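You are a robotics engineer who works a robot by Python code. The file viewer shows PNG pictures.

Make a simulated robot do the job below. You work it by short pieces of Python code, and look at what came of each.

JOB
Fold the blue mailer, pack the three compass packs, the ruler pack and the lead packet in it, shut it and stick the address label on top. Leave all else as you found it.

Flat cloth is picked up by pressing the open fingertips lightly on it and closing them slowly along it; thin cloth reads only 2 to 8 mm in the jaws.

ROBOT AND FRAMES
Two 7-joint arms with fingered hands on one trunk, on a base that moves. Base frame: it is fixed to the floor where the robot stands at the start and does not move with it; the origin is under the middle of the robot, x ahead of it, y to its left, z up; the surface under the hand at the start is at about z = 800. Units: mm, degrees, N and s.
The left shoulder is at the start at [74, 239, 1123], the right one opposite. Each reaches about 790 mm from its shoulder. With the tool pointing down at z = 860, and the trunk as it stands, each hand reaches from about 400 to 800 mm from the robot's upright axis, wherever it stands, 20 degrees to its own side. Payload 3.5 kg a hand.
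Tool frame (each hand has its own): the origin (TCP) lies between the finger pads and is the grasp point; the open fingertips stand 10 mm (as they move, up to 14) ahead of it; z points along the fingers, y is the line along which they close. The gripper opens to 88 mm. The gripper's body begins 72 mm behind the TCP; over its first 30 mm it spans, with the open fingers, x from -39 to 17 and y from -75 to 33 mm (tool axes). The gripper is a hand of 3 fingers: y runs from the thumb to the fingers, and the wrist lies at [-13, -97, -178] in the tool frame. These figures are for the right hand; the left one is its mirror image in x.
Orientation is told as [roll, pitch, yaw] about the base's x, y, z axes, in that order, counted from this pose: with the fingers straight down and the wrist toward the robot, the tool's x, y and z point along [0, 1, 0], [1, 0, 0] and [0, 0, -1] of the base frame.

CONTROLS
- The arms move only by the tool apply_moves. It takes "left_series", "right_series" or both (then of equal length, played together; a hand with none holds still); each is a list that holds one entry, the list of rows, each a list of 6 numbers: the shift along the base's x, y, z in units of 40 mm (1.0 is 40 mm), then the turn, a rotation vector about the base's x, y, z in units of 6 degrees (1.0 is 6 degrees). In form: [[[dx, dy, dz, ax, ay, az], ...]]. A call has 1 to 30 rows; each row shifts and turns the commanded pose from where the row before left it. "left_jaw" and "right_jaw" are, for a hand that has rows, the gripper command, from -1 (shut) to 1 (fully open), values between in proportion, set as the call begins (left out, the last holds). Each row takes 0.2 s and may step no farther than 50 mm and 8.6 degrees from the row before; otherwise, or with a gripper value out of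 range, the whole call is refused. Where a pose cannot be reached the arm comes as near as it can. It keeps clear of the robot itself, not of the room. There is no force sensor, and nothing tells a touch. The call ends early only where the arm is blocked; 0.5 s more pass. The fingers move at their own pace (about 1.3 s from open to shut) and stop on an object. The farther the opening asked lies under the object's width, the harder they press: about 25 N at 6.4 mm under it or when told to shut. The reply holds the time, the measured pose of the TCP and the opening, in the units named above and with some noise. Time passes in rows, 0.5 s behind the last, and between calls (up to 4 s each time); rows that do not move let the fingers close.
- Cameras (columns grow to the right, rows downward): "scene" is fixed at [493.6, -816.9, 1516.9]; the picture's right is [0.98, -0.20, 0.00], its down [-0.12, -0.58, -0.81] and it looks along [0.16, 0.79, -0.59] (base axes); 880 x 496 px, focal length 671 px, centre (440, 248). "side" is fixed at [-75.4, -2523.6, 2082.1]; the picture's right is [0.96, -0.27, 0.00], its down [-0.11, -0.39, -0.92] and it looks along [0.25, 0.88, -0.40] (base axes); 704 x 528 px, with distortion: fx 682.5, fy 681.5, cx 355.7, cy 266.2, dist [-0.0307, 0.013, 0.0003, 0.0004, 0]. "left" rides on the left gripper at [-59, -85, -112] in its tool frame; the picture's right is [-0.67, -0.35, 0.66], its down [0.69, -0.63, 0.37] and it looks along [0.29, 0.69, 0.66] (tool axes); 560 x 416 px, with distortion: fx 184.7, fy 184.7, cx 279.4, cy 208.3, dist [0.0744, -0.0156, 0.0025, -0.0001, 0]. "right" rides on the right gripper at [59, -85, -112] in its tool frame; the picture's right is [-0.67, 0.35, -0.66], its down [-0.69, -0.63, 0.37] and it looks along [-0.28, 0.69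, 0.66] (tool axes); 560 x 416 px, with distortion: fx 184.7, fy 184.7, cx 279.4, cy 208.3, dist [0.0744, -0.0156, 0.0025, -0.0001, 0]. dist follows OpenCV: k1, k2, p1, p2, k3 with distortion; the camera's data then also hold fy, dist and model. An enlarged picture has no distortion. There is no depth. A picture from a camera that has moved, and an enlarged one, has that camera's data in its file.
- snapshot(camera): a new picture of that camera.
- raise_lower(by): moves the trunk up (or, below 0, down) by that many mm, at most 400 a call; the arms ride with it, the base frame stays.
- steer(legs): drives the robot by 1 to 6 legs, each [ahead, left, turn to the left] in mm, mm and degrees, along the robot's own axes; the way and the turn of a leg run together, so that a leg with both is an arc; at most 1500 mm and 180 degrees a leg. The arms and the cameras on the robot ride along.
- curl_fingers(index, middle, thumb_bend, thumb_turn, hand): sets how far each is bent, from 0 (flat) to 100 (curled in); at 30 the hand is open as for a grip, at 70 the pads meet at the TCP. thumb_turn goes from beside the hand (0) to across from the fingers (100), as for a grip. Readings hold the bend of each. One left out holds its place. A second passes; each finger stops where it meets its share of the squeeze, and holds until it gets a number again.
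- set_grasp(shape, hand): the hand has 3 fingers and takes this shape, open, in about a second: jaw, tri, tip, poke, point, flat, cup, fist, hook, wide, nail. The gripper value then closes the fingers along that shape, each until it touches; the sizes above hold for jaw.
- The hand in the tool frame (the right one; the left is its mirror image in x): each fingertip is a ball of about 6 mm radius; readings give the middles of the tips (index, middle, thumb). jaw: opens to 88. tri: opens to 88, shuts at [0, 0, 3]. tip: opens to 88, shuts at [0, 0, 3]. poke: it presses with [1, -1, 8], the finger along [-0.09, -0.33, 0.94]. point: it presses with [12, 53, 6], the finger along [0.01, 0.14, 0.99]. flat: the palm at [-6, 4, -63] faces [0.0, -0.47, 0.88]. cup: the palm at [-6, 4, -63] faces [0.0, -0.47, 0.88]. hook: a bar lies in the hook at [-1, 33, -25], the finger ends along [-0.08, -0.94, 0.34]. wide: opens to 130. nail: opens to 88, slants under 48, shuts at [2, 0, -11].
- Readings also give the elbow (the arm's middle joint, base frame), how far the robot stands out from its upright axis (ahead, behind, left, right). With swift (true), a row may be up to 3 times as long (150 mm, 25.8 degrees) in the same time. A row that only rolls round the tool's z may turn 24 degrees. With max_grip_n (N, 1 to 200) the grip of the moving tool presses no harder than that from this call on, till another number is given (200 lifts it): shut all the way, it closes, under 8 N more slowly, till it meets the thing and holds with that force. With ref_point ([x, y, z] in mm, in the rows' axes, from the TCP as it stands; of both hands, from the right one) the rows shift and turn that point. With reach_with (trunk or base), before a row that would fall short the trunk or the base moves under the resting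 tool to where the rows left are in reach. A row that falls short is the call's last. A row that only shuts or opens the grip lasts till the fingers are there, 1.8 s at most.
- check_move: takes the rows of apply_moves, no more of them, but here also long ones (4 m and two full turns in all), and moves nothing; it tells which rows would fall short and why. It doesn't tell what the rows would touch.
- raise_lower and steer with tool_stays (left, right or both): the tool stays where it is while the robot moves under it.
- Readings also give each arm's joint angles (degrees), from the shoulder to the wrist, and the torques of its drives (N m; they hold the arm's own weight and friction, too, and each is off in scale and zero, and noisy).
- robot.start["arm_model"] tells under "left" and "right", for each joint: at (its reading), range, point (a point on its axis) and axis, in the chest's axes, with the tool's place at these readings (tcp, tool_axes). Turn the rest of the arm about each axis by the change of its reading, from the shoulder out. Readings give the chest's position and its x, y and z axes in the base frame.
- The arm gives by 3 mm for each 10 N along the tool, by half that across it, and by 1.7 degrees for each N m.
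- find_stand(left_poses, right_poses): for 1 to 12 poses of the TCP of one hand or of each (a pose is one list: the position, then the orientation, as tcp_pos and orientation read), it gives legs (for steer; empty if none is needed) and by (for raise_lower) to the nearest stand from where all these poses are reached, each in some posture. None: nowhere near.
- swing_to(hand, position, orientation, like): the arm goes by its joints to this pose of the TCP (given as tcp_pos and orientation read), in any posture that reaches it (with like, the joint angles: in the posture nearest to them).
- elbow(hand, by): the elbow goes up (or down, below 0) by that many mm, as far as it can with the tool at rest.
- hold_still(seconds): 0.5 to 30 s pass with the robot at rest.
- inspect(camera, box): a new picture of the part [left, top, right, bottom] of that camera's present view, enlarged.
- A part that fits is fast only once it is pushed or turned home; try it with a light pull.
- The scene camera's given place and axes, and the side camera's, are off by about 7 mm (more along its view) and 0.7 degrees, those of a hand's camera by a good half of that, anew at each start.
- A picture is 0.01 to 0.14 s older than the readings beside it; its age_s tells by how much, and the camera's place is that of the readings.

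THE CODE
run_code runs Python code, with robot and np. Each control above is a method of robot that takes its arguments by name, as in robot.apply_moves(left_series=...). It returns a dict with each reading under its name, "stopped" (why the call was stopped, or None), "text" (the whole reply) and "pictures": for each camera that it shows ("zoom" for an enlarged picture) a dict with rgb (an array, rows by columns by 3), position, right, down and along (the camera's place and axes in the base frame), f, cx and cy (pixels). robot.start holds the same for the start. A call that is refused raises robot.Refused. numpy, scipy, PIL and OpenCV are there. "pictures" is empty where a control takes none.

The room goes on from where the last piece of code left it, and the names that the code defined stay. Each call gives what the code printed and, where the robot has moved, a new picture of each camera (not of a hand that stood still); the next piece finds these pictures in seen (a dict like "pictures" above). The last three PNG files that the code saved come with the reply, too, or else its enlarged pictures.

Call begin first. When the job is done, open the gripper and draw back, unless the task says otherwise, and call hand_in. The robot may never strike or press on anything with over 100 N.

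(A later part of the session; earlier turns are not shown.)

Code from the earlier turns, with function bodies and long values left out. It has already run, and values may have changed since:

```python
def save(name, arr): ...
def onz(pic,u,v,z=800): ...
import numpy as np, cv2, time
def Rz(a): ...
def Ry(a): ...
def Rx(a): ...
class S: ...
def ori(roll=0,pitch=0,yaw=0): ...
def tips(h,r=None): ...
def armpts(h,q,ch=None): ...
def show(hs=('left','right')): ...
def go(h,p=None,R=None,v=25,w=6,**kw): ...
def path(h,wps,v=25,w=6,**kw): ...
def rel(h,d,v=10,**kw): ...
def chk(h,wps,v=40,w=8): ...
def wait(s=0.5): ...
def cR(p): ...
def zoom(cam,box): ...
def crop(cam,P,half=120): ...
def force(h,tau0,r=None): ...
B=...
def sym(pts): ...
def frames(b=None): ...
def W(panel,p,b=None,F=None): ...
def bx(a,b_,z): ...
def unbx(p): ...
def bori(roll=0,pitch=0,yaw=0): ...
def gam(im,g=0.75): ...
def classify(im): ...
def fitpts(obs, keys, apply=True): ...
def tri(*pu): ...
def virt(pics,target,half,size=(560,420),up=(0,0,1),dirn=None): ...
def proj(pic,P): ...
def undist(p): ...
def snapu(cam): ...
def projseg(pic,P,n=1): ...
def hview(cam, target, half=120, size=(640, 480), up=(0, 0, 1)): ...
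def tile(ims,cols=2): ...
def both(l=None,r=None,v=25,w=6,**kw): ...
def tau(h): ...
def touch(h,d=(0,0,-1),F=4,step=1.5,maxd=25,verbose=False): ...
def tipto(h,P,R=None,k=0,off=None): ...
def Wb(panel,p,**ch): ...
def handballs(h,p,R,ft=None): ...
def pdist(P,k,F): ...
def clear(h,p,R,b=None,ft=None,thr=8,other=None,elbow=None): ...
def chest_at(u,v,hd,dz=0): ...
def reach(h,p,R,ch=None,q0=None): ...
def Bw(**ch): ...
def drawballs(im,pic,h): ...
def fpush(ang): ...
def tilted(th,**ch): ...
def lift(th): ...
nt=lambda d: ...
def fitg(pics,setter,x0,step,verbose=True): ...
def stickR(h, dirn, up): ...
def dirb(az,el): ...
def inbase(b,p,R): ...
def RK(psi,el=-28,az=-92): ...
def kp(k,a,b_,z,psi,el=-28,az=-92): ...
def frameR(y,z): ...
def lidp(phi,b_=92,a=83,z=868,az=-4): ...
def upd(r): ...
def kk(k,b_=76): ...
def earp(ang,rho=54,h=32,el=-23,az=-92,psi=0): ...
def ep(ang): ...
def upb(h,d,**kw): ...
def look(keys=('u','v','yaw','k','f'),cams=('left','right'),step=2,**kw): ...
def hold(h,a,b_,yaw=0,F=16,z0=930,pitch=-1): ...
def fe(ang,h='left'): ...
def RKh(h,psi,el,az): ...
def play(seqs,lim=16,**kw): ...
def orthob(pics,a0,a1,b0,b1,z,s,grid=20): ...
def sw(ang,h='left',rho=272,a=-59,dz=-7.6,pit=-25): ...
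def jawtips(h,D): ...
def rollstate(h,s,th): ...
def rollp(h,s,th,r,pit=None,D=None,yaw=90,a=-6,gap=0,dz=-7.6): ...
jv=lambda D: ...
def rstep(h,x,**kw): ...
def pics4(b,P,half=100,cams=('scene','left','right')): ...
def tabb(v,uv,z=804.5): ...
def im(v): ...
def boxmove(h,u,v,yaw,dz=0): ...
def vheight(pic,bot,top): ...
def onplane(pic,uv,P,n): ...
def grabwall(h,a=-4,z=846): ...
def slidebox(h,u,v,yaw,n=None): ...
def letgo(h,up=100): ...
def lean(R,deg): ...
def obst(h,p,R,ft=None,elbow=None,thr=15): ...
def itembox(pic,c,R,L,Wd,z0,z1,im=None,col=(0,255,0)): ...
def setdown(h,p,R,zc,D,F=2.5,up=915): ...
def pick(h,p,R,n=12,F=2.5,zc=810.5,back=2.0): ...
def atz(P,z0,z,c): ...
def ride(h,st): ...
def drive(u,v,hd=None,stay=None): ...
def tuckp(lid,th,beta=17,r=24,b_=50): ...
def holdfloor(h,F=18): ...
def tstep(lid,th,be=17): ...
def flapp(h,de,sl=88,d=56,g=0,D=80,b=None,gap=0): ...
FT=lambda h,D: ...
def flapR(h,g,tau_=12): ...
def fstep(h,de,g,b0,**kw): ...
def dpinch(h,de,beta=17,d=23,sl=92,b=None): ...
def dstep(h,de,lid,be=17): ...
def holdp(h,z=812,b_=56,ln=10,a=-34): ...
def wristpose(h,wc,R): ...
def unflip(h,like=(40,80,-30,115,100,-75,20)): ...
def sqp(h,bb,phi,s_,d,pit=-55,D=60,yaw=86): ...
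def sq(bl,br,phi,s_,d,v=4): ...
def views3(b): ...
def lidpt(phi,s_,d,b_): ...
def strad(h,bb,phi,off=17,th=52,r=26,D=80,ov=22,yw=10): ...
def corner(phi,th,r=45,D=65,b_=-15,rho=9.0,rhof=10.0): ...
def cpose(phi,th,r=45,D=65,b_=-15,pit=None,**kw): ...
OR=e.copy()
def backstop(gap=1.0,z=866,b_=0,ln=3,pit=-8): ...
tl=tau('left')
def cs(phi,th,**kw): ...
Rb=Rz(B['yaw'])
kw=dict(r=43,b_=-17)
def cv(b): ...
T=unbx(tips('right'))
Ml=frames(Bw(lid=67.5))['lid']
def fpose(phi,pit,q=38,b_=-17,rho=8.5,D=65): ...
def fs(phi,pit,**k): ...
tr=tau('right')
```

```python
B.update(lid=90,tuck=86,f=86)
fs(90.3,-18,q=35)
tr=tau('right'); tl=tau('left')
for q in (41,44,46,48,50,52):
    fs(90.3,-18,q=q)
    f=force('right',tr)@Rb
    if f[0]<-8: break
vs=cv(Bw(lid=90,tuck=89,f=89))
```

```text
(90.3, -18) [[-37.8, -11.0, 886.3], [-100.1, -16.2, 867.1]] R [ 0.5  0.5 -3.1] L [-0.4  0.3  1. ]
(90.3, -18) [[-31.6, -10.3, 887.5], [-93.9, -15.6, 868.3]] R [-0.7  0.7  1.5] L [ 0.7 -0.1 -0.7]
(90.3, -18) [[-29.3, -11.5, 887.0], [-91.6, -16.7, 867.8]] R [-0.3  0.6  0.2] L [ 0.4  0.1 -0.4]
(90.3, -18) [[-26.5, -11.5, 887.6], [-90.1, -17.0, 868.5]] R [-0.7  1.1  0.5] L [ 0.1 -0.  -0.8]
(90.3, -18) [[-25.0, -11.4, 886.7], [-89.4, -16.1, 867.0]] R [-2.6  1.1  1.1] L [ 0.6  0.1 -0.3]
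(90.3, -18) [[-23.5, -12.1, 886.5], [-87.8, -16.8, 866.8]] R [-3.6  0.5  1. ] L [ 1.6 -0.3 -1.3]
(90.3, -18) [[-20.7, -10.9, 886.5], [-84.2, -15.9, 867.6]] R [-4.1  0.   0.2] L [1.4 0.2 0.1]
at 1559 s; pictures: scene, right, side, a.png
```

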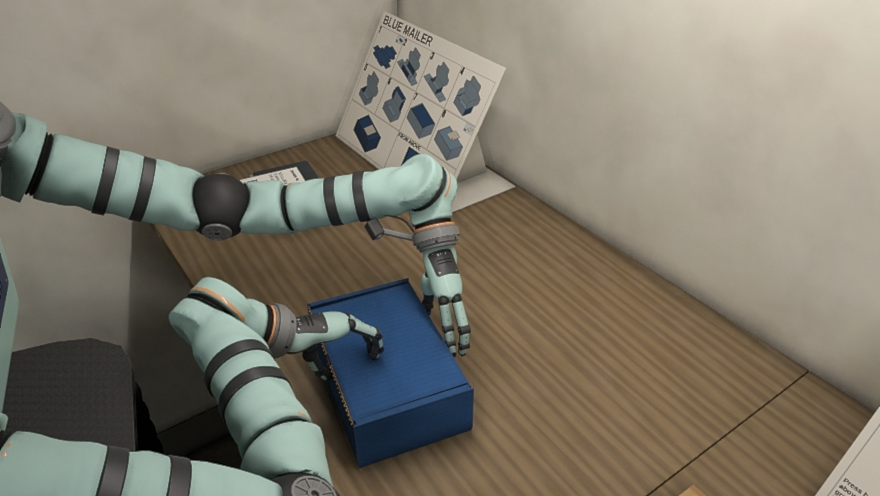

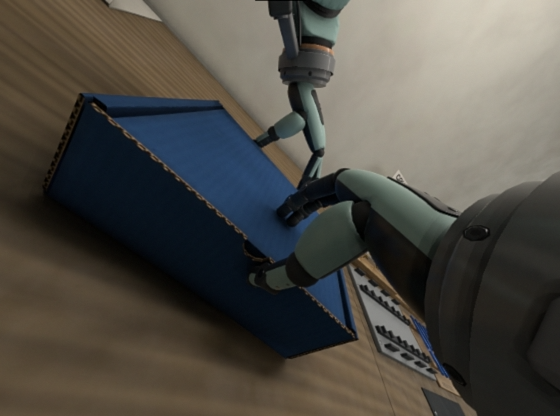

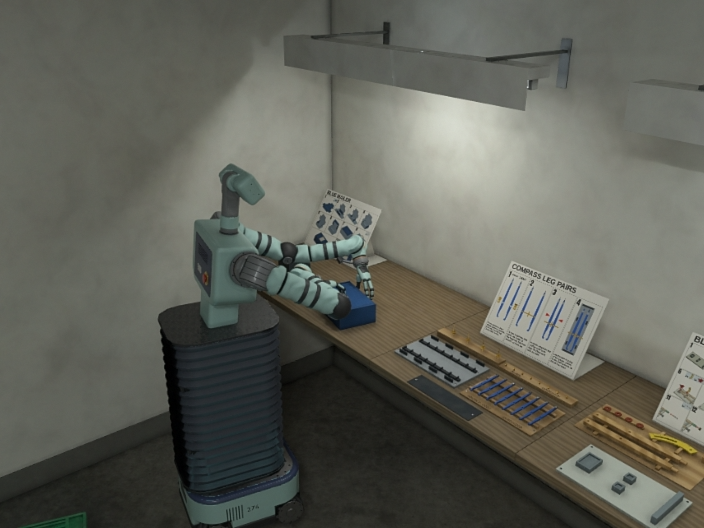

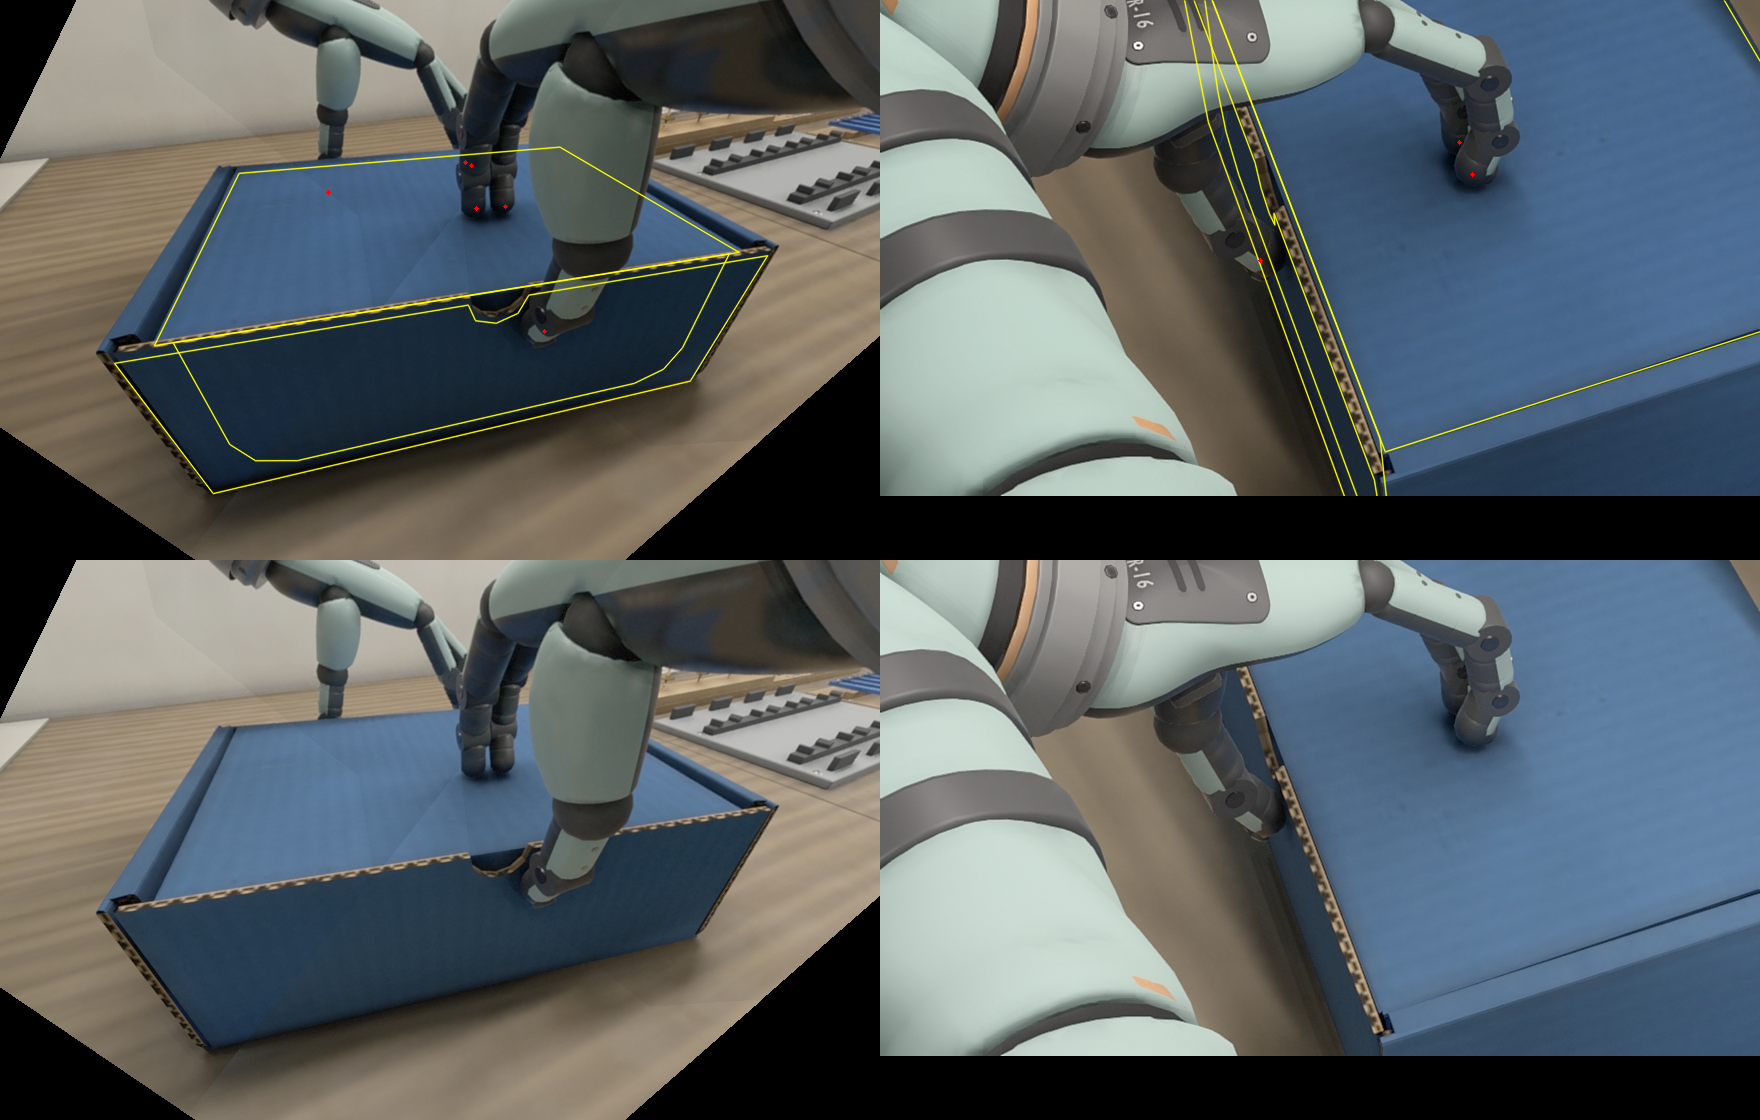

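```python
wait(4)
rel('right',Rb@np.array([-8,0,0]),v=3)
rel('right',Rb@np.array([-3,0,25]),v=5)
rel('left',Rb@np.array([8,0,0]),v=4)
rel('left',Rb@np.array([3,5,60]),v=15)
wait(3)
vs=cv(Bw(lid=90,tuck=88,f=88))
show()
```

```text
left [ 539.2 -383.1  927.2] [  -5.2   -5.9 -101.9]  err [-0.1  0.5  3.5] 0.2 w 85.6 bend [31.0, 30.0, 33.0, 97.0] q [69, 12, -12, 49, 102, -110, -24]
right [ 377.4 -373.1  902.5] [  0.2 -17.9 -14. ]  err [-1.7 -2.5 -0.2] 0.3 w 52.8 bend [46.0, 46.0, 46.0, 100.0] q [63, 27, -73, 123, 54, -133, 139]
at 1571 s; pictures: scene, right, left, side, a.png
```

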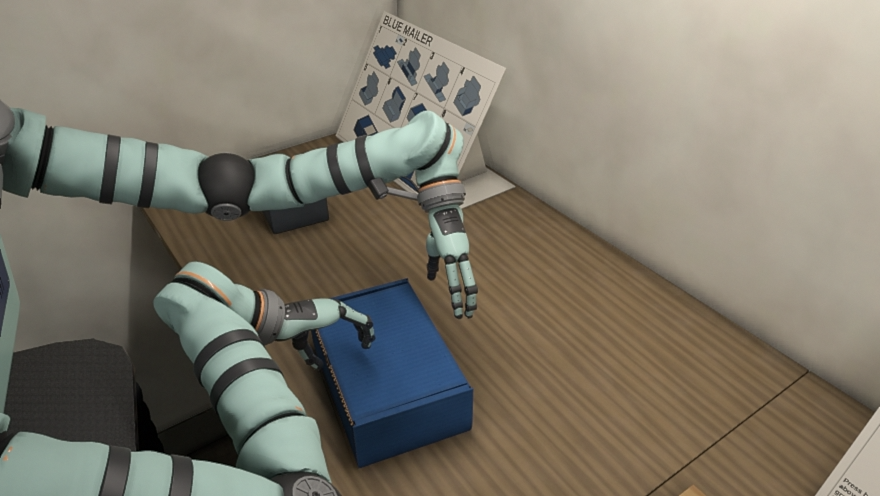

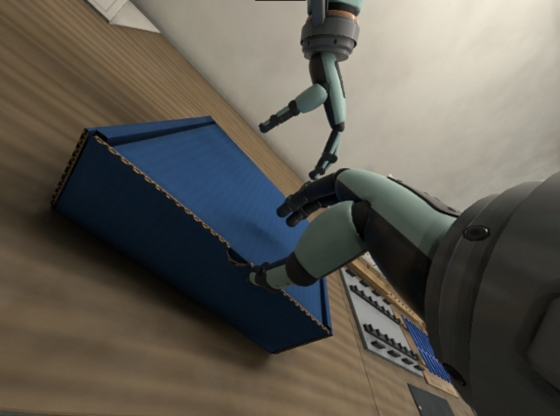

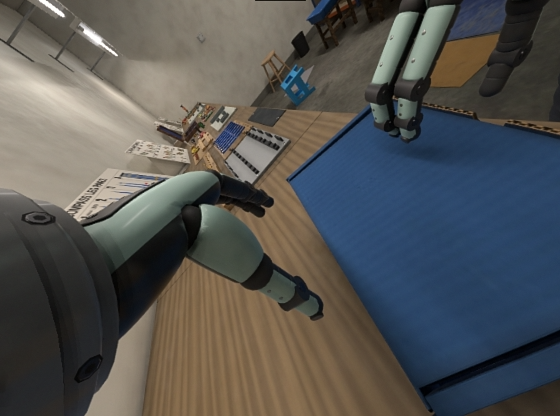

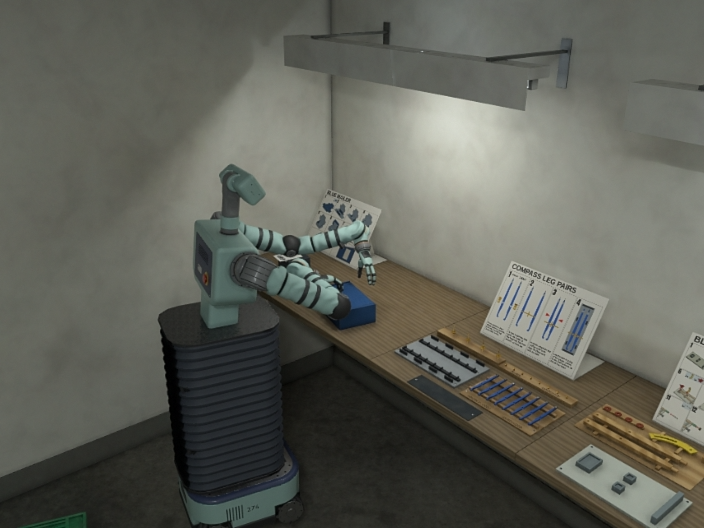

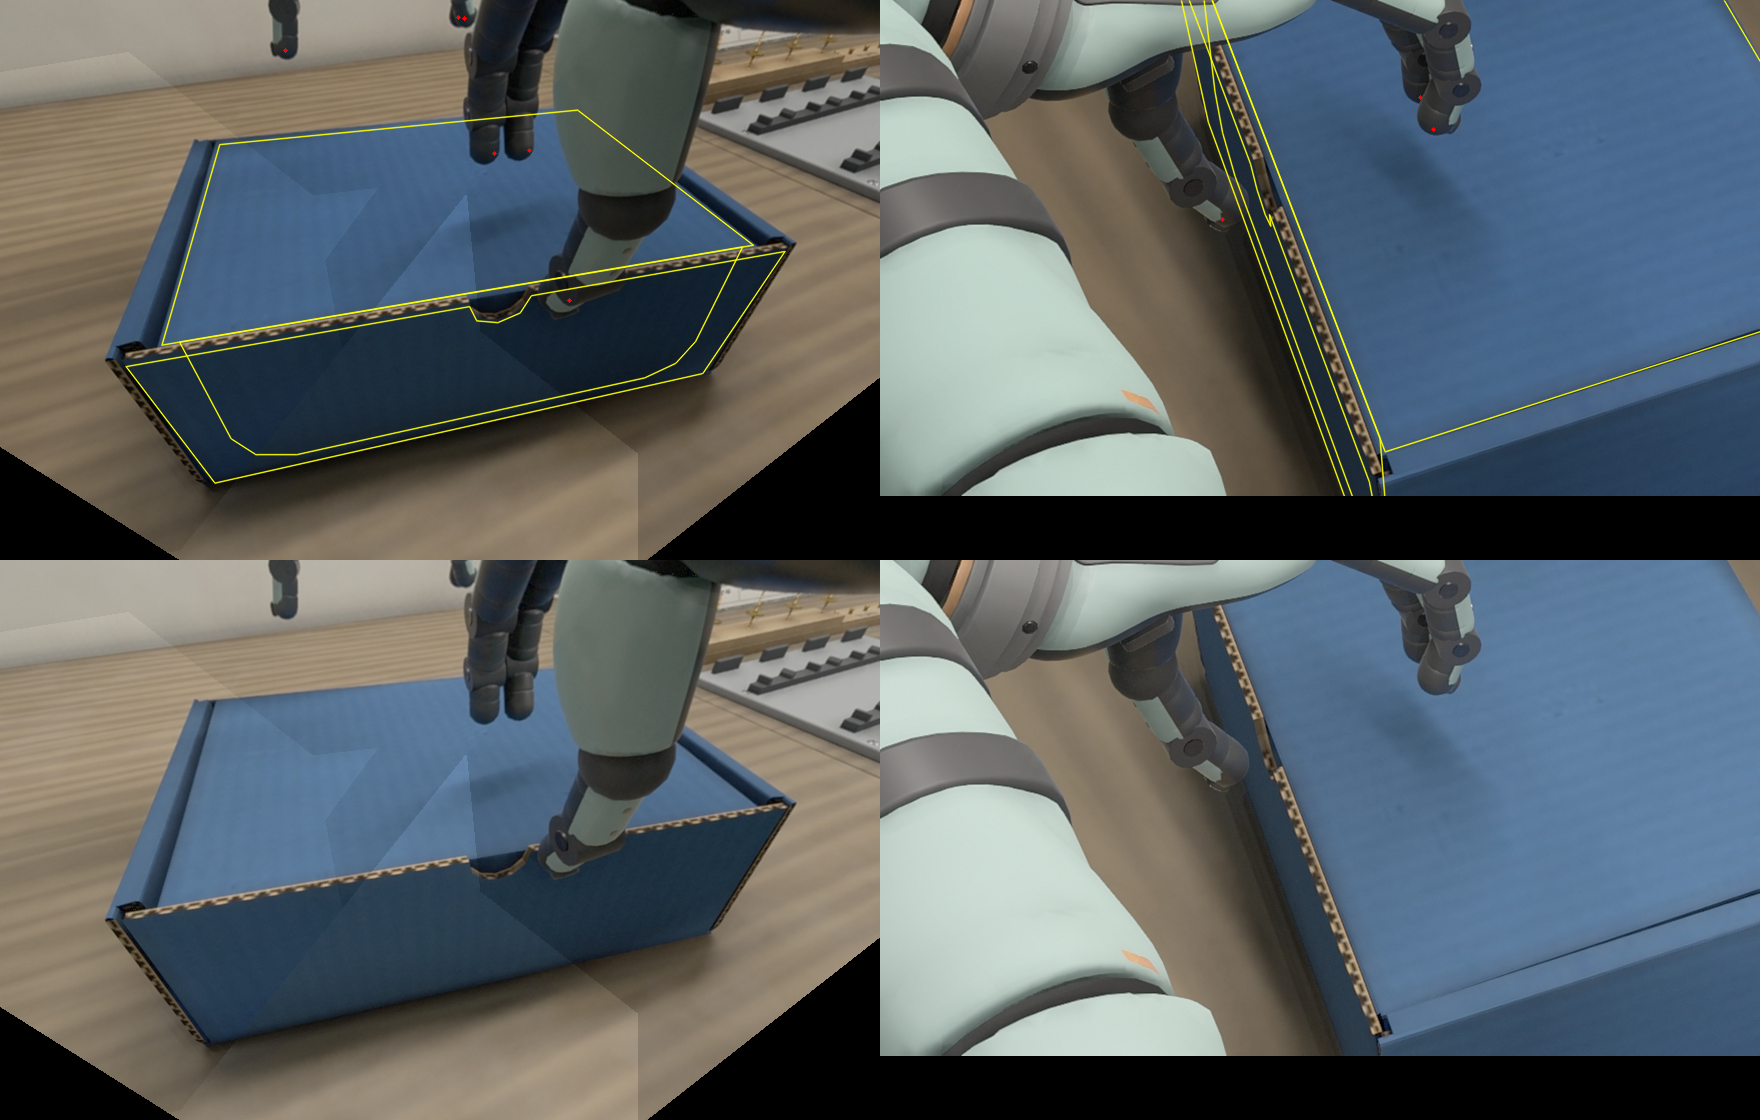

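```python
B.update(lid=90,tuck=89,f=90)
rel('right',Rb@np.array([0,-30,70]),v=20)
wr=[(np.array([400,-560,1010.]),ori(0,-30,10)),(np.array([330,-640,1020.]),ori(0,-35,10))]
print(chk('right',wr))
wl=[(np.array([530,-300,1000.]),ori(0,-15,-85)),(np.array([520,-130,1000.]),ori(0,-20,-45)),(np.array([560,-40,990.]),ori(0,-20,-15))]
print(chk('left',wl))
path('left',wl,v=30,w=6)
path('right',wr,v=30,w=6,right_jaw=1)
show()
c1=zoom('scene',[380,110,500,210]); c2=crop('scene',[520,110,860],75); c3=crop('side',[520,110,860],90)
save('a.png',tile([gam(c1['rgb']),gam(c2['rgb']),gam(c3['rgb'])]))
```

```text
every row is in reach
right fingertips at the last pose, as now bent (base frame): [[582.0, -433.0, 1038.0], [589.0, -445.0, 1038.0], [540.0, -467.0, 1000.0]]
every row is in reach
left fingertips at the last pose, as now bent (base frame): [[574.0, 193.0, 1007.0], [573.0, 208.0, 1006.0], [480.0, 183.0, 974.0]]
left [561.6 -40.3 996. ] [  0.2 -20.  -15.1]  err [ 1.6 -0.3  6. ] 0.2 w 85.6 bend [31.0, 30.0, 33.0, 97.0] q [25, 31, 19, 119, 62, -101, 36]
right [ 326.3 -644.7 1019.1] [  0.1 -34.9  10.2]  err [-3.7 -4.7 -0.9] 0.3 w 87.0 bend [31.0, 31.0, 30.0, 97.0] q [19, 108, -31, 137, -13, -25, 123]
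at 1579 s; pictures: scene, right, left, side, a.png
```

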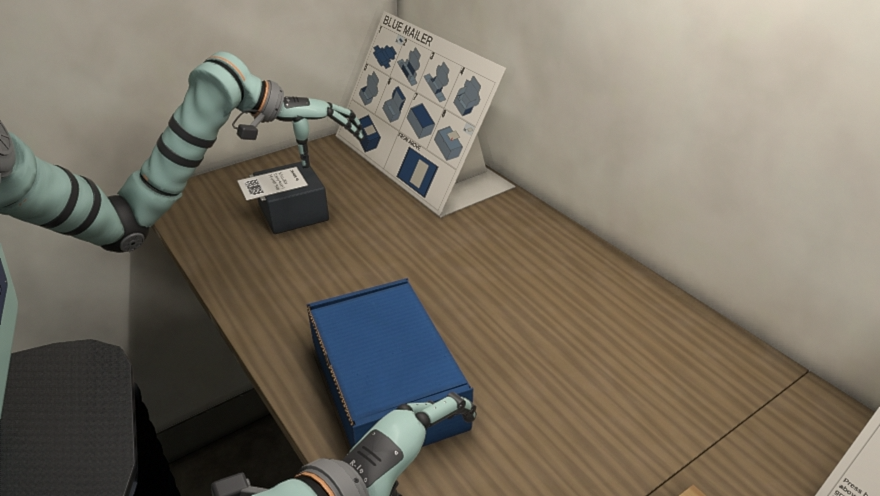

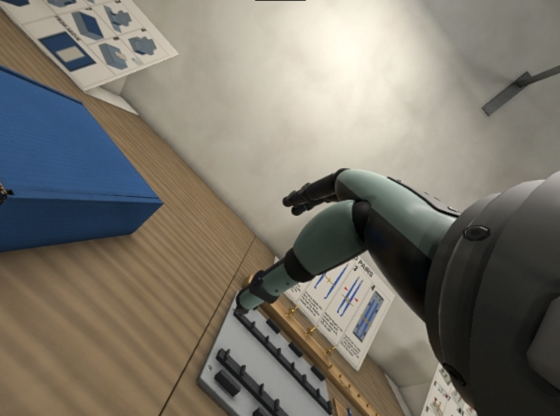

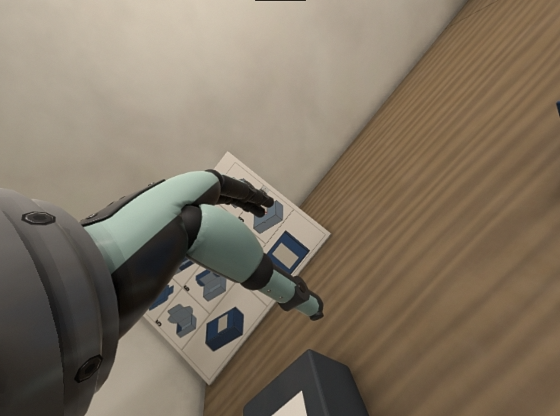

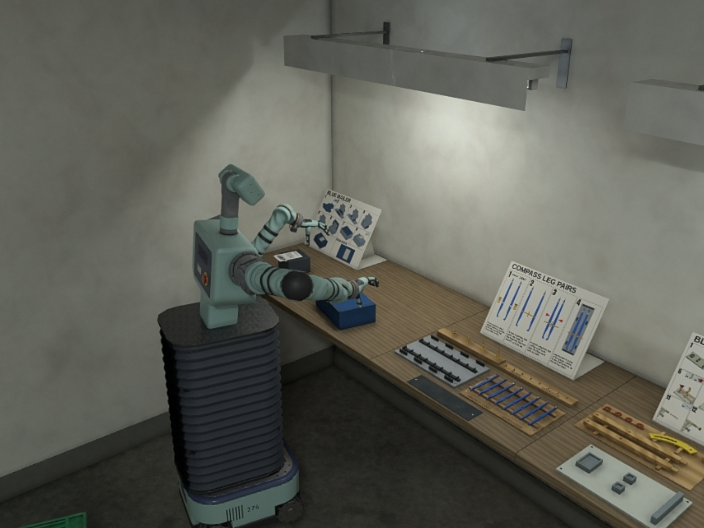

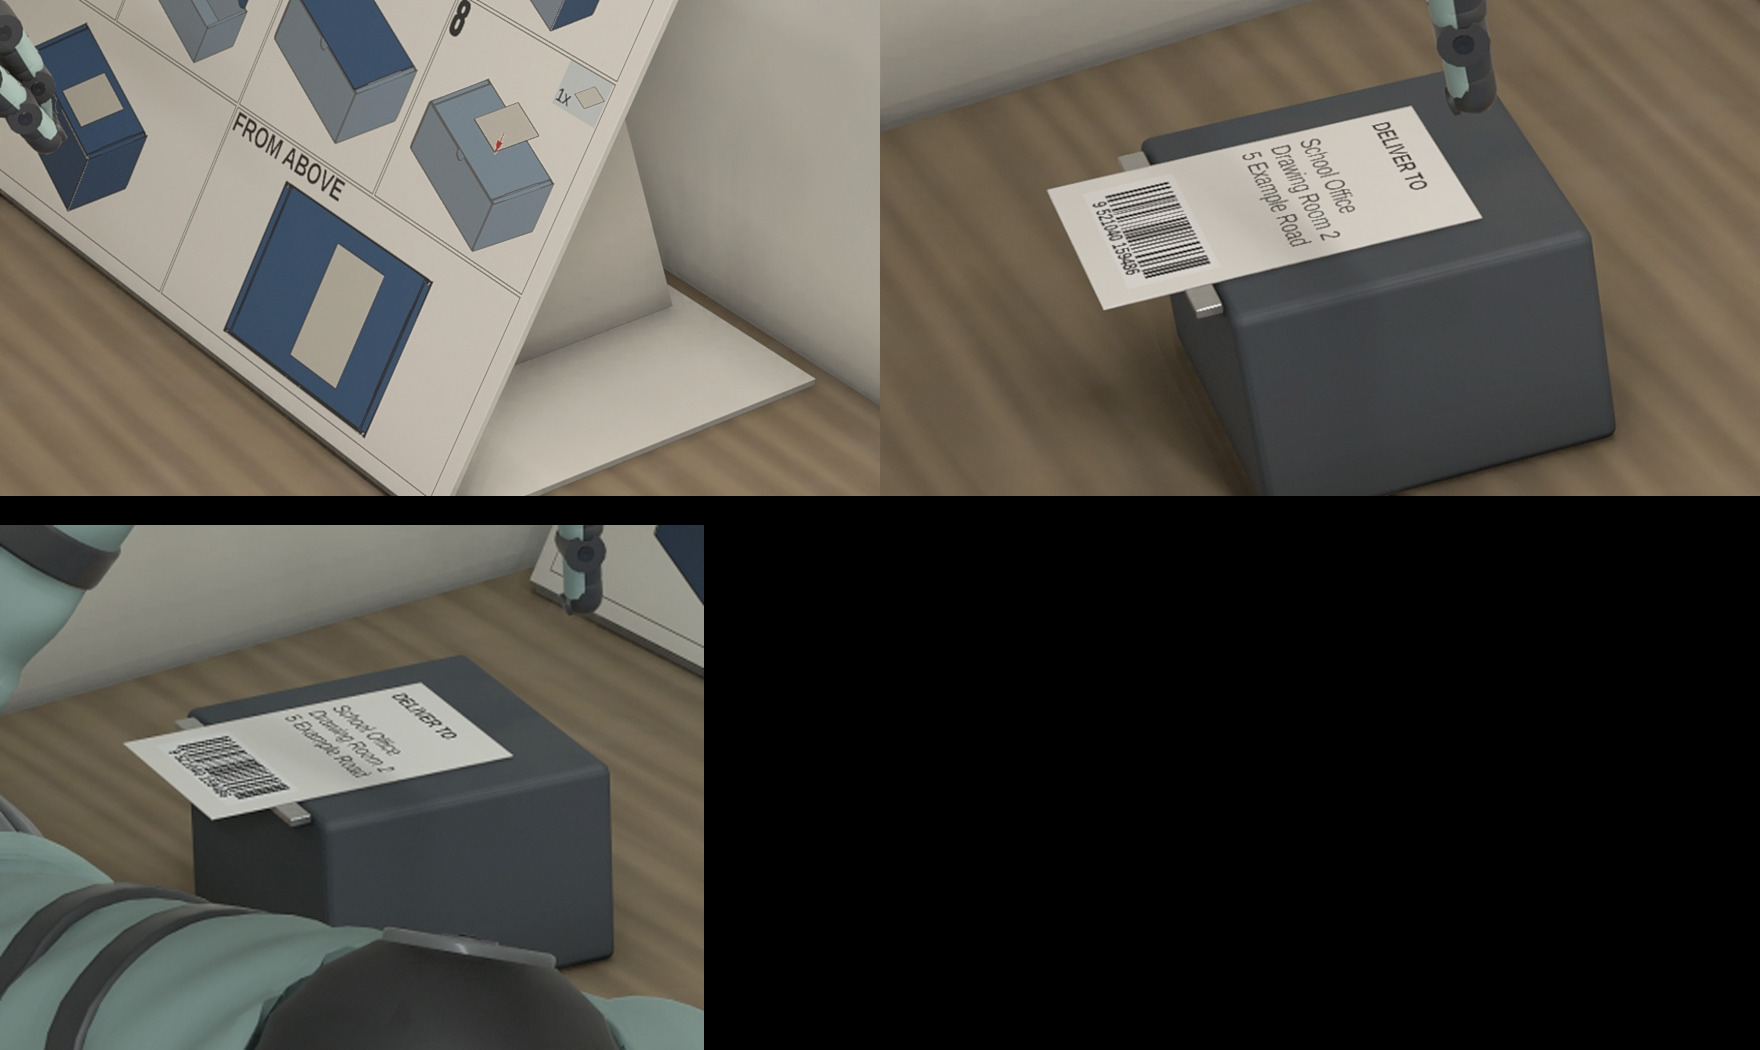

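```python
z1=zoom('scene',[385,140,455,205]); z2=zoom('scene',[345,105,405,160]); z3=zoom('scene',[425,115,485,165])
src=np.float32([(287,182),(432,282),(365,437),(224,331)]); dst=np.float32([(78,118),(78,-118),(-78,-118),(-78,118)])
Hm=cv2.getPerspectiveTransform(src,dst)
print(cv2.perspectiveTransform(np.float32([[(337,244),(385,276),(336,388),(290,354)]]),Hm).round(1))
LC=[tri((c2,(x1-880,y1)),(c3,(x2,y2-525))) for (x1,y1),(x2,y2) in [((1047,190),(124,743)),((1104,309),(212,820)),((1482,218),(513,756)),((1412,106),(421,683))]]
LC=np.array(LC); print(LC.round(1)); print([np.linalg.norm(LC[i]-LC[(i+1)%4]).round(1) for i in range(4)])
for z in (860,864,868): print(z,np.array([onz(c2,x-880,y,z) for x,y in [(1047,190),(1104,309),(1482,218),(1412,106)]]).round(1).tolist())
save('a.png',tile([gam(z1['rgb']),gam(z2['rgb']),gam(z3['rgb'])]))
```

```text
[[[ 56.2  19.3]
  [ 57.4 -57.8]
  [-57.  -56.7]
  [-57.1  19.4]]]
[[458.1 163.9 878.1]
 [445.   90.5 877.1]
 [555.7  68.9 877.8]
 [570.1 144.  877.6]]
[np.float64(74.6), np.float64(112.9), np.float64(76.5), np.float64(113.7)]
860 [[467.5, 194.8, 860.0], [453.5, 118.1, 860.0], [567.7, 96.8, 860.0], [582.2, 173.4, 860.0]]
864 [[465.4, 187.8, 864.0], [451.5, 111.6, 864.0], [565.0, 90.4, 864.0], [579.4, 166.6, 864.0]]
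868 [[463.4, 180.9, 868.0], [449.5, 105.2, 868.0], [562.3, 84.1, 868.0], [576.7, 159.8, 868.0]]
at 1579 s; pictures: a.png
```

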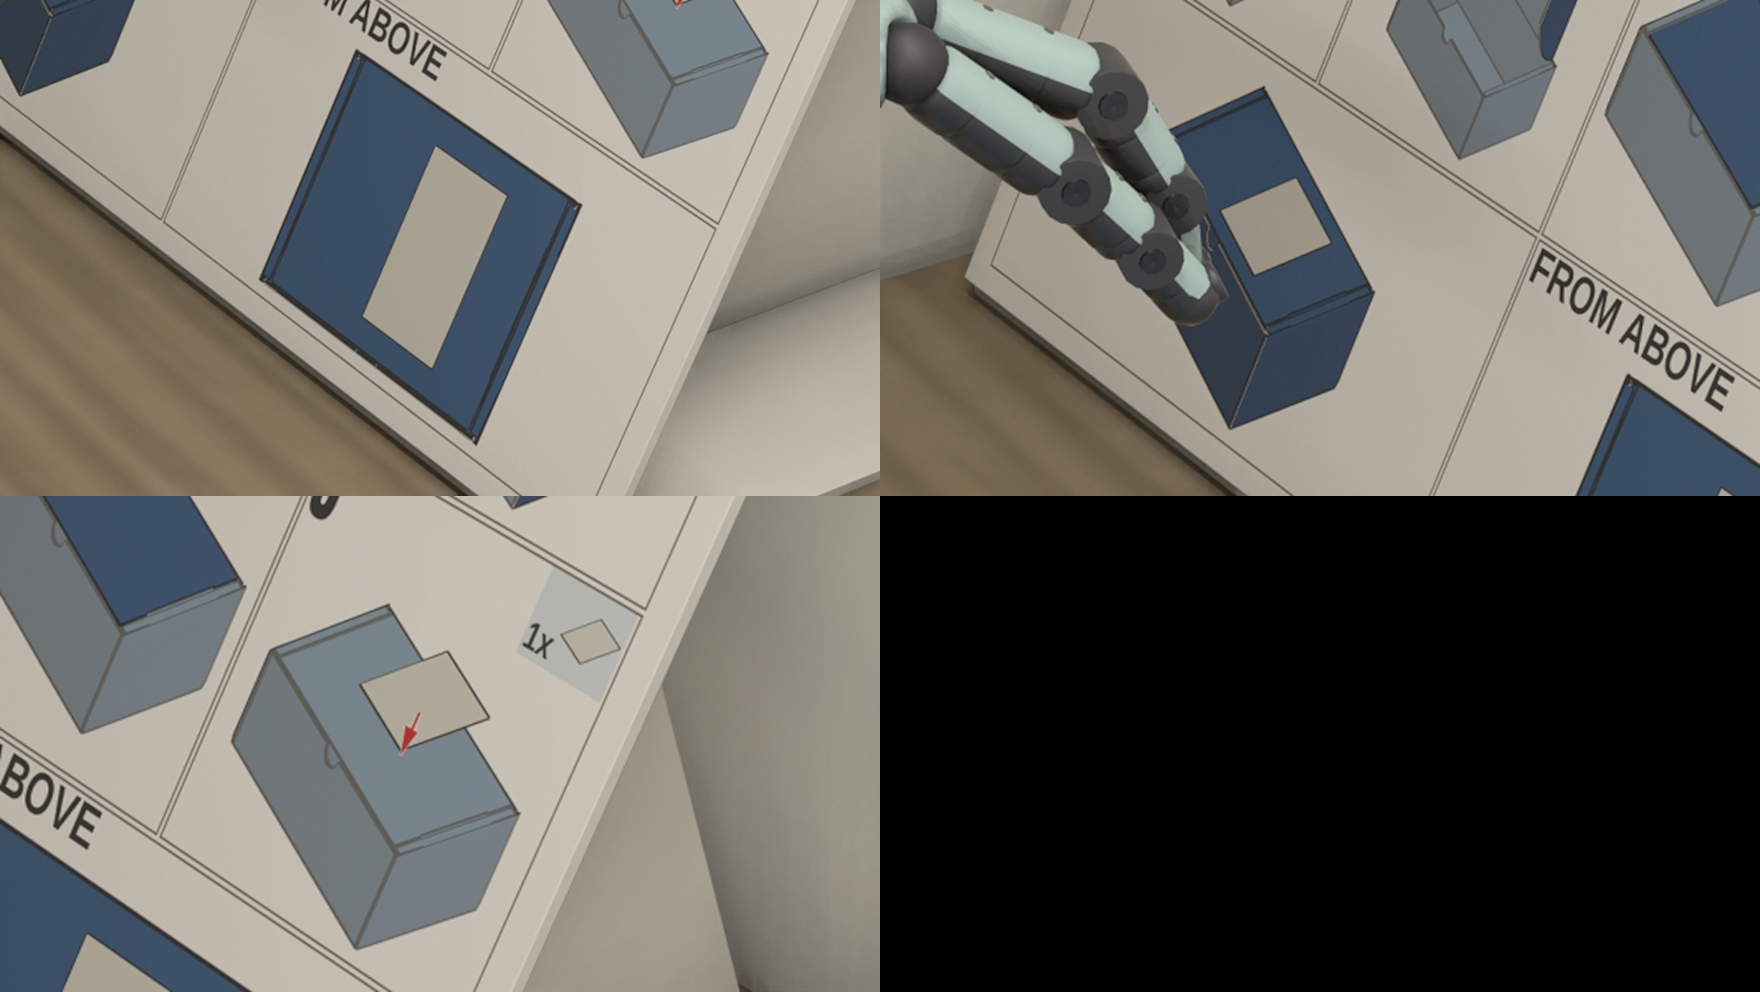

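```python
def flatR(yaw,dip=0,roll=0):
    # level hand, thumb on top; dip>0: fingers point down
    R0=np.array([[0,0,1.],[-1,0,0],[0,-1,0]])
    return Rz(yaw)@Ry(dip)@Rx(roll)@R0
print(np.linalg.det(flatR(0)))
rng=np.random.default_rng(0); lim=np.array(robot.start['arm_model']['left']['range'])
def sols(h,p,R,ch,n=25):
    out=[]
    for i in range(n):
        q0=lim[:,0]+(lim[:,1]-lim[:,0])*rng.uniform(0.15,0.85,7)
        q,e,el=reach(h,p,R,ch,q0)
        if e<1: out.append((int(np.min(np.minimum(np.array(q)-lim[:,0],lim[:,1]-np.array(q)))),q,el.round().tolist()))
    return sorted(out,reverse=True)
pg=np.array([464,126,876.])
for stand in [(-150,-230,0),(-200,-200,0),(-120,-260,10)]:
    print(stand)
    for s in sols('left',pg,flatR(-10.5),chest_at(*stand))[:5]: print('  ',s)
pl=bx(-45,-19,905)
for stand in [(-150,-480,0),(-180,-400,-15),(-150,-560,0)]:
    print(stand)
    for s in sols('left',pl,flatR(-14.1,13),chest_at(*stand))[:4]: print('  ',s)
    for s in sols('right',bx(35,-19,890),bori(0,-15,70),chest_at(*stand),10)[:2]: print('  R',s)
print(S.r['robot x, y, heading'], {k:v for k,v in S.r.items() if 'stand' in k or 'chest' in k})
```

```text
1.0
(-150, -230, 0)
   (49, [60, 75, -83, 95, 18, -24, -89], [75.0, 261.0, 1129.0])
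   (49, [58, 75, -80, 95, 21, -25, -93], [72.0, 262.0, 1124.0])
   (49, [39, 69, -51, 94, 41, -31, -123], [42.0, 264.0, 1066.0])
   (48, [39, 69, -50, 94, 41, -32, -124], [42.0, 264.0, 1065.0])
   (23, [88, 71, -124, 95, -15, -26, -36], [122.0, 227.0, 1193.0])
(-200, -200, 0)
   (54, [71, 66, -93, 84, 21, -22, -87], [73.0, 254.0, 1132.0])
   (50, [51, 62, -61, 84, 43, -31, -122], [42.0, 263.0, 1069.0])
   (46, [76, 65, -101, 84, 14, -21, -75], [82.0, 248.0, 1146.0])
   (28, [87, 62, -119, 84, -5, -21, -46], [101.0, 228.0, 1177.0])
   (27, [88, 62, -120, 84, -5, -22, -45], [102.0, 227.0, 1178.0])
(-120, -260, 10)
   (54, [64, 66, -82, 90, 31, -20, -109], [54.0, 241.0, 1112.0])
   (52, [73, 66, -95, 90, 14, -18, -87], [70.0, 236.0, 1138.0])
   (46, [76, 66, -101, 90, 7, -18, -77], [76.0, 233.0, 1148.0])
   (32, [86, 64, -115, 90, -13, -19, -48], [95.0, 219.0, 1174.0])
   (29, [43, 59, -49, 89, 53, -33, -143], [22.0, 234.0, 1040.0])
(-150, -480, 0)
   (30, [58, 46, -62, 114, 55, -87, -89], [144.0, -86.0, 1042.0])
   (30, [58, 46, -62, 114, 55, -87, -89], [143.0, -86.0, 1042.0])
   (30, [58, 46, -62, 114, 55, -87, -89], [143.0, -86.0, 1042.0])
   (30, [43, 34, -42, 114, 53, -99, -103], [103.0, -116.0, 962.0])
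  R (46, [81, 23, -74, 60, 91, -32, 3], [215.0, -730.0, 1093.0])
  R (42, [73, 19, -58, 60, 82, -43, 2], [203.0, -726.0, 1055.0])
(-180, -400, -15)
   (30, [31, 22, -24, 114, 44, -112, -106], [104.0, -141.0, 908.0])
   (30, [27, 8, -14, 114, 35, -113, -120], [65.0, -194.0, 883.0])
   (29, [65, 54, -71, 115, 57, -89, -70], [213.0, -73.0, 1086.0])
   (29, [48, 45, -50, 115, 55, -100, -82], [179.0, -77.0, 1008.0])
(-150, -560, 0)
   (26, [55, 61, -62, 118, 55, -74, -97], [106.0, -106.0, 1076.0])
   (26, [52, 59, -57, 118, 56, -76, -99], [100.0, -107.0, 1061.0])
   (8, [25, -15, 12, 116, 139, 112, -59], [8.0, -406.0, 884.0])
   (2, [119, 46, -145, 117, 23, -40, -33], [184.0, -237.0, 1294.0])
  R (30, [89, 7, -85, 41, 106, -27, -4], [209.0, -720.0, 1110.0])
  R (24, [76, 1, -47, 40, 75, -45, -4], [190.0, -713.0, 1057.0])
[66.4, -257.3, 9.4] {'stands out': [587.0, 256.0, 455.0, 604.0], 'chest position': [80.2, -256.8, 1159.6], 'chest axes': [[0.9775, 0.1676, -0.1283], [-0.169, 0.9856, 0.0001], [0.1264, 0.0216, 0.9917]]}
at 1579 s; pictures: none, as the robot has not moved
```

```python
for stand in [(-150,-370,0),(-140,-330,-5)]:
    print(stand); ch=chest_at(*stand)
    for nm,p,R in (('grab',pg,flatR(-10.5)),('pre',pg+[-70,12,10],flatR(-10.5)),('mid',[380,-100,960],flatR(-12,5)),('place',pl,flatR(-14.1,13)),('out',pl+[-50,10,10],flatR(-14.1,13))):
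        print(' ',nm,sols('left',np.array(p,float),R,ch,14)[:2])
    for yw in (40,70):
        print('  R',yw,sols('right',bx(35,-19,890),bori(0,-15,yw),ch,10)[:2])
```

```text
(-150, -370, 0)
  grab [(68, [53, 79, -78, 75, -27, 6, -62], [47.0, 137.0, 1130.0]), (63, [27, 67, -28, 73, -101, 29, -26], [9.0, 130.0, 1045.0])]
  pre [(56, [10, 76, -20, 88, -99, 23, -19], [-55.0, 156.0, 1075.0]), (55, [31, 89, -57, 89, -48, 4, -44], [-21.0, 161.0, 1145.0])]
  mid [(18, [31, 70, -32, 126, 55, -69, -111], [18.0, 134.0, 1064.0]), (2, [118, -21, 142, 126, -1, -93, 96], [154.0, -331.0, 1194.0])]
  place [(31, [43, 8, -38, 101, 39, -108, -107], [99.0, -136.0, 922.0]), (14, [33, -9, -24, 101, 136, 107, -15], [44.0, -206.0, 897.0])]
  out [(30, [51, 22, -54, 114, 53, -114, -82], [136.0, -77.0, 963.0]), (29, [107, 30, -112, 115, 60, -72, -43], [218.0, -122.0, 1229.0])]
  R 40 [(58, [72, 38, -70, 86, 47, -53, 69], [193.0, -707.0, 1077.0]), (52, [58, 29, -47, 85, 46, -63, 53], [166.0, -689.0, 1008.0])]
  R 70 [(35, [97, 39, -112, 73, -15, 10, 114], [216.0, -679.0, 1187.0]), (21, [104, 35, -126, 72, 42, 13, 65], [219.0, -653.0, 1214.0])]
(-140, -330, -5)
  grab [(56, [55, 88, -87, 88, -46, -7, -31], [72.0, 174.0, 1162.0]), (56, [50, 88, -80, 88, -31, -6, -49], [67.0, 176.0, 1155.0])]
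  pre [(43, [25, 98, -60, 101, -42, -10, -38], [10.0, 195.0, 1179.0]), (43, [16, 96, -48, 101, -26, -8, -57], [1.0, 197.0, 1168.0])]
  mid [(10, [103, 83, -123, 134, 28, -55, -59], [125.0, 129.0, 1252.0]), (2, [120, 74, -145, 133, 19, -52, -42], [147.0, 90.0, 1296.0])]
  place [(41, [59, 23, -60, 103, 53, -106, -78], [198.0, -75.0, 996.0]), (40, [86, 31, -89, 104, 62, -87, -59], [248.0, -81.0, 1126.0])]
  out [(30, [43, 13, -48, 114, 48, -124, -83], [134.0, -93.0, 925.0]), (29, [67, 29, -72, 115, 62, -111, -60], [219.0, -59.0, 1039.0])]
  R 40 [(55, [62, 32, -54, 85, 49, -57, 51], [156.0, -682.0, 1027.0]), (49, [91, 39, -98, 85, 43, -35, 86], [195.0, -678.0, 1161.0])]
  R 70 [(49, [79, 39, -79, 71, 115, -30, -21], [184.0, -691.0, 1110.0]), (36, [97, 37, -111, 71, -11, 15, 105], [201.0, -662.0, 1183.0])]
at 1579 s; pictures: none, as the robot has not moved
```

```python
rel('left',[0,0,30],v=20)
drive(-160,-260,5)
show()
p0=np.array([390,20,1010.])
ss=sols('left',p0,flatR(-10.5),None,20); print(ss[:4])
```

```text
robot [-159.9 -262.6] 4.8
left [ 337.4  148.6 1024.7] [  0.1 -20.    4.1]  err [0. 0. 0.] 0.0 w 85.6 bend [31.0, 30.0, 33.0, 97.0] q [28, 34, 20, 119, 66, -107, 40]
right [ 317.7 -499.4 1021.2] [  0.2 -34.9  29.2]  err [0. 0. 0.] 0.0 w 87.0 bend [31.0, 31.0, 30.0, 97.0] q [20, 108, -32, 137, -13, -25, 123]
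[(24, [33, 52, -18, 120, 60, -82, -124], [4.0, 205.0, 999.0]), (23, [54, 74, -51, 121, 54, -60, -105], [17.0, 249.0, 1126.0]), (23, [52, 73, -48, 121, 55, -62, -107], [15.0, 248.0, 1117.0]), (23, [47, 70, -42, 121, 56, -65, -110], [13.0, 246.0, 1097.0])]
at 1583 s; pictures: scene, right, left, side
```

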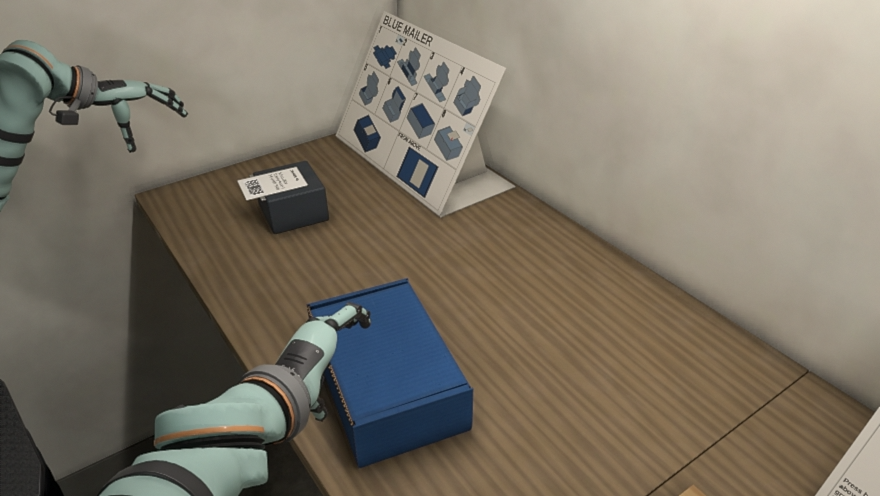

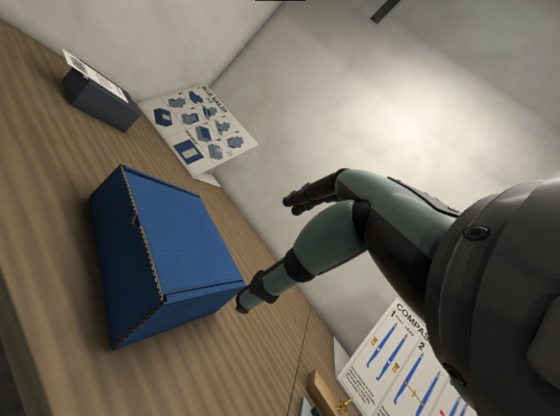

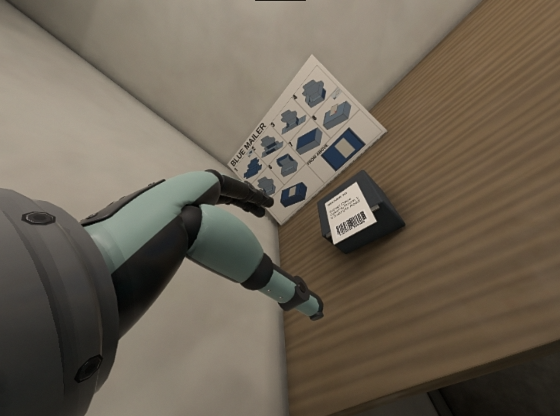

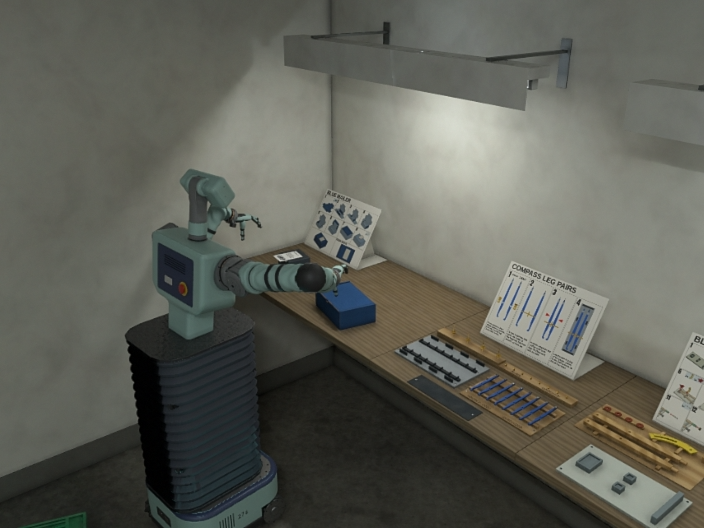

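```python
vL=hview('left',[510,115,875],75,size=(800,600)); vS=crop('scene',[510,115,870],60); vR=hview('right',[510,115,875],70,size=(800,600))
save('a.png',tile([gam(vL['rgb']),gam(vS['rgb']),gam(vR['rgb'])]))
q0=np.array(S.r['left_joint angles']); q1=np.array([40,58,-30,120,58,-76,-118.])
q1=np.array(reach('left',p0,flatR(-10.5),None,q1)[0]); print(q1)
for t in np.linspace(0,1,7):
    A=armpts('left',q0+(q1-q0)*t,None); print(np.array(A)[[3,-2,-1]].round().tolist())
```

```text
[  38   61  -28  121   59  -74 -118]
[[-2.0, 153.0, 940.0], [228.0, 152.0, 1130.0], [335.0, 147.0, 1026.0]]
[[3.0, 168.0, 956.0], [242.0, 122.0, 1135.0], [349.0, 129.0, 1032.0]]
[[6.0, 182.0, 972.0], [251.0, 94.0, 1134.0], [363.0, 112.0, 1037.0]]
[[9.0, 195.0, 989.0], [257.0, 70.0, 1126.0], [377.0, 92.0, 1040.0]]
[[9.0, 207.0, 1007.0], [259.0, 51.0, 1112.0], [387.0, 68.0, 1038.0]]
[[9.0, 219.0, 1024.0], [258.0, 38.0, 1094.0], [392.0, 42.0, 1029.0]]
[[6.0, 230.0, 1043.0], [254.0, 30.0, 1073.0], [388.0, 18.0, 1009.0]]
at 1583 s; pictures: a.png
```

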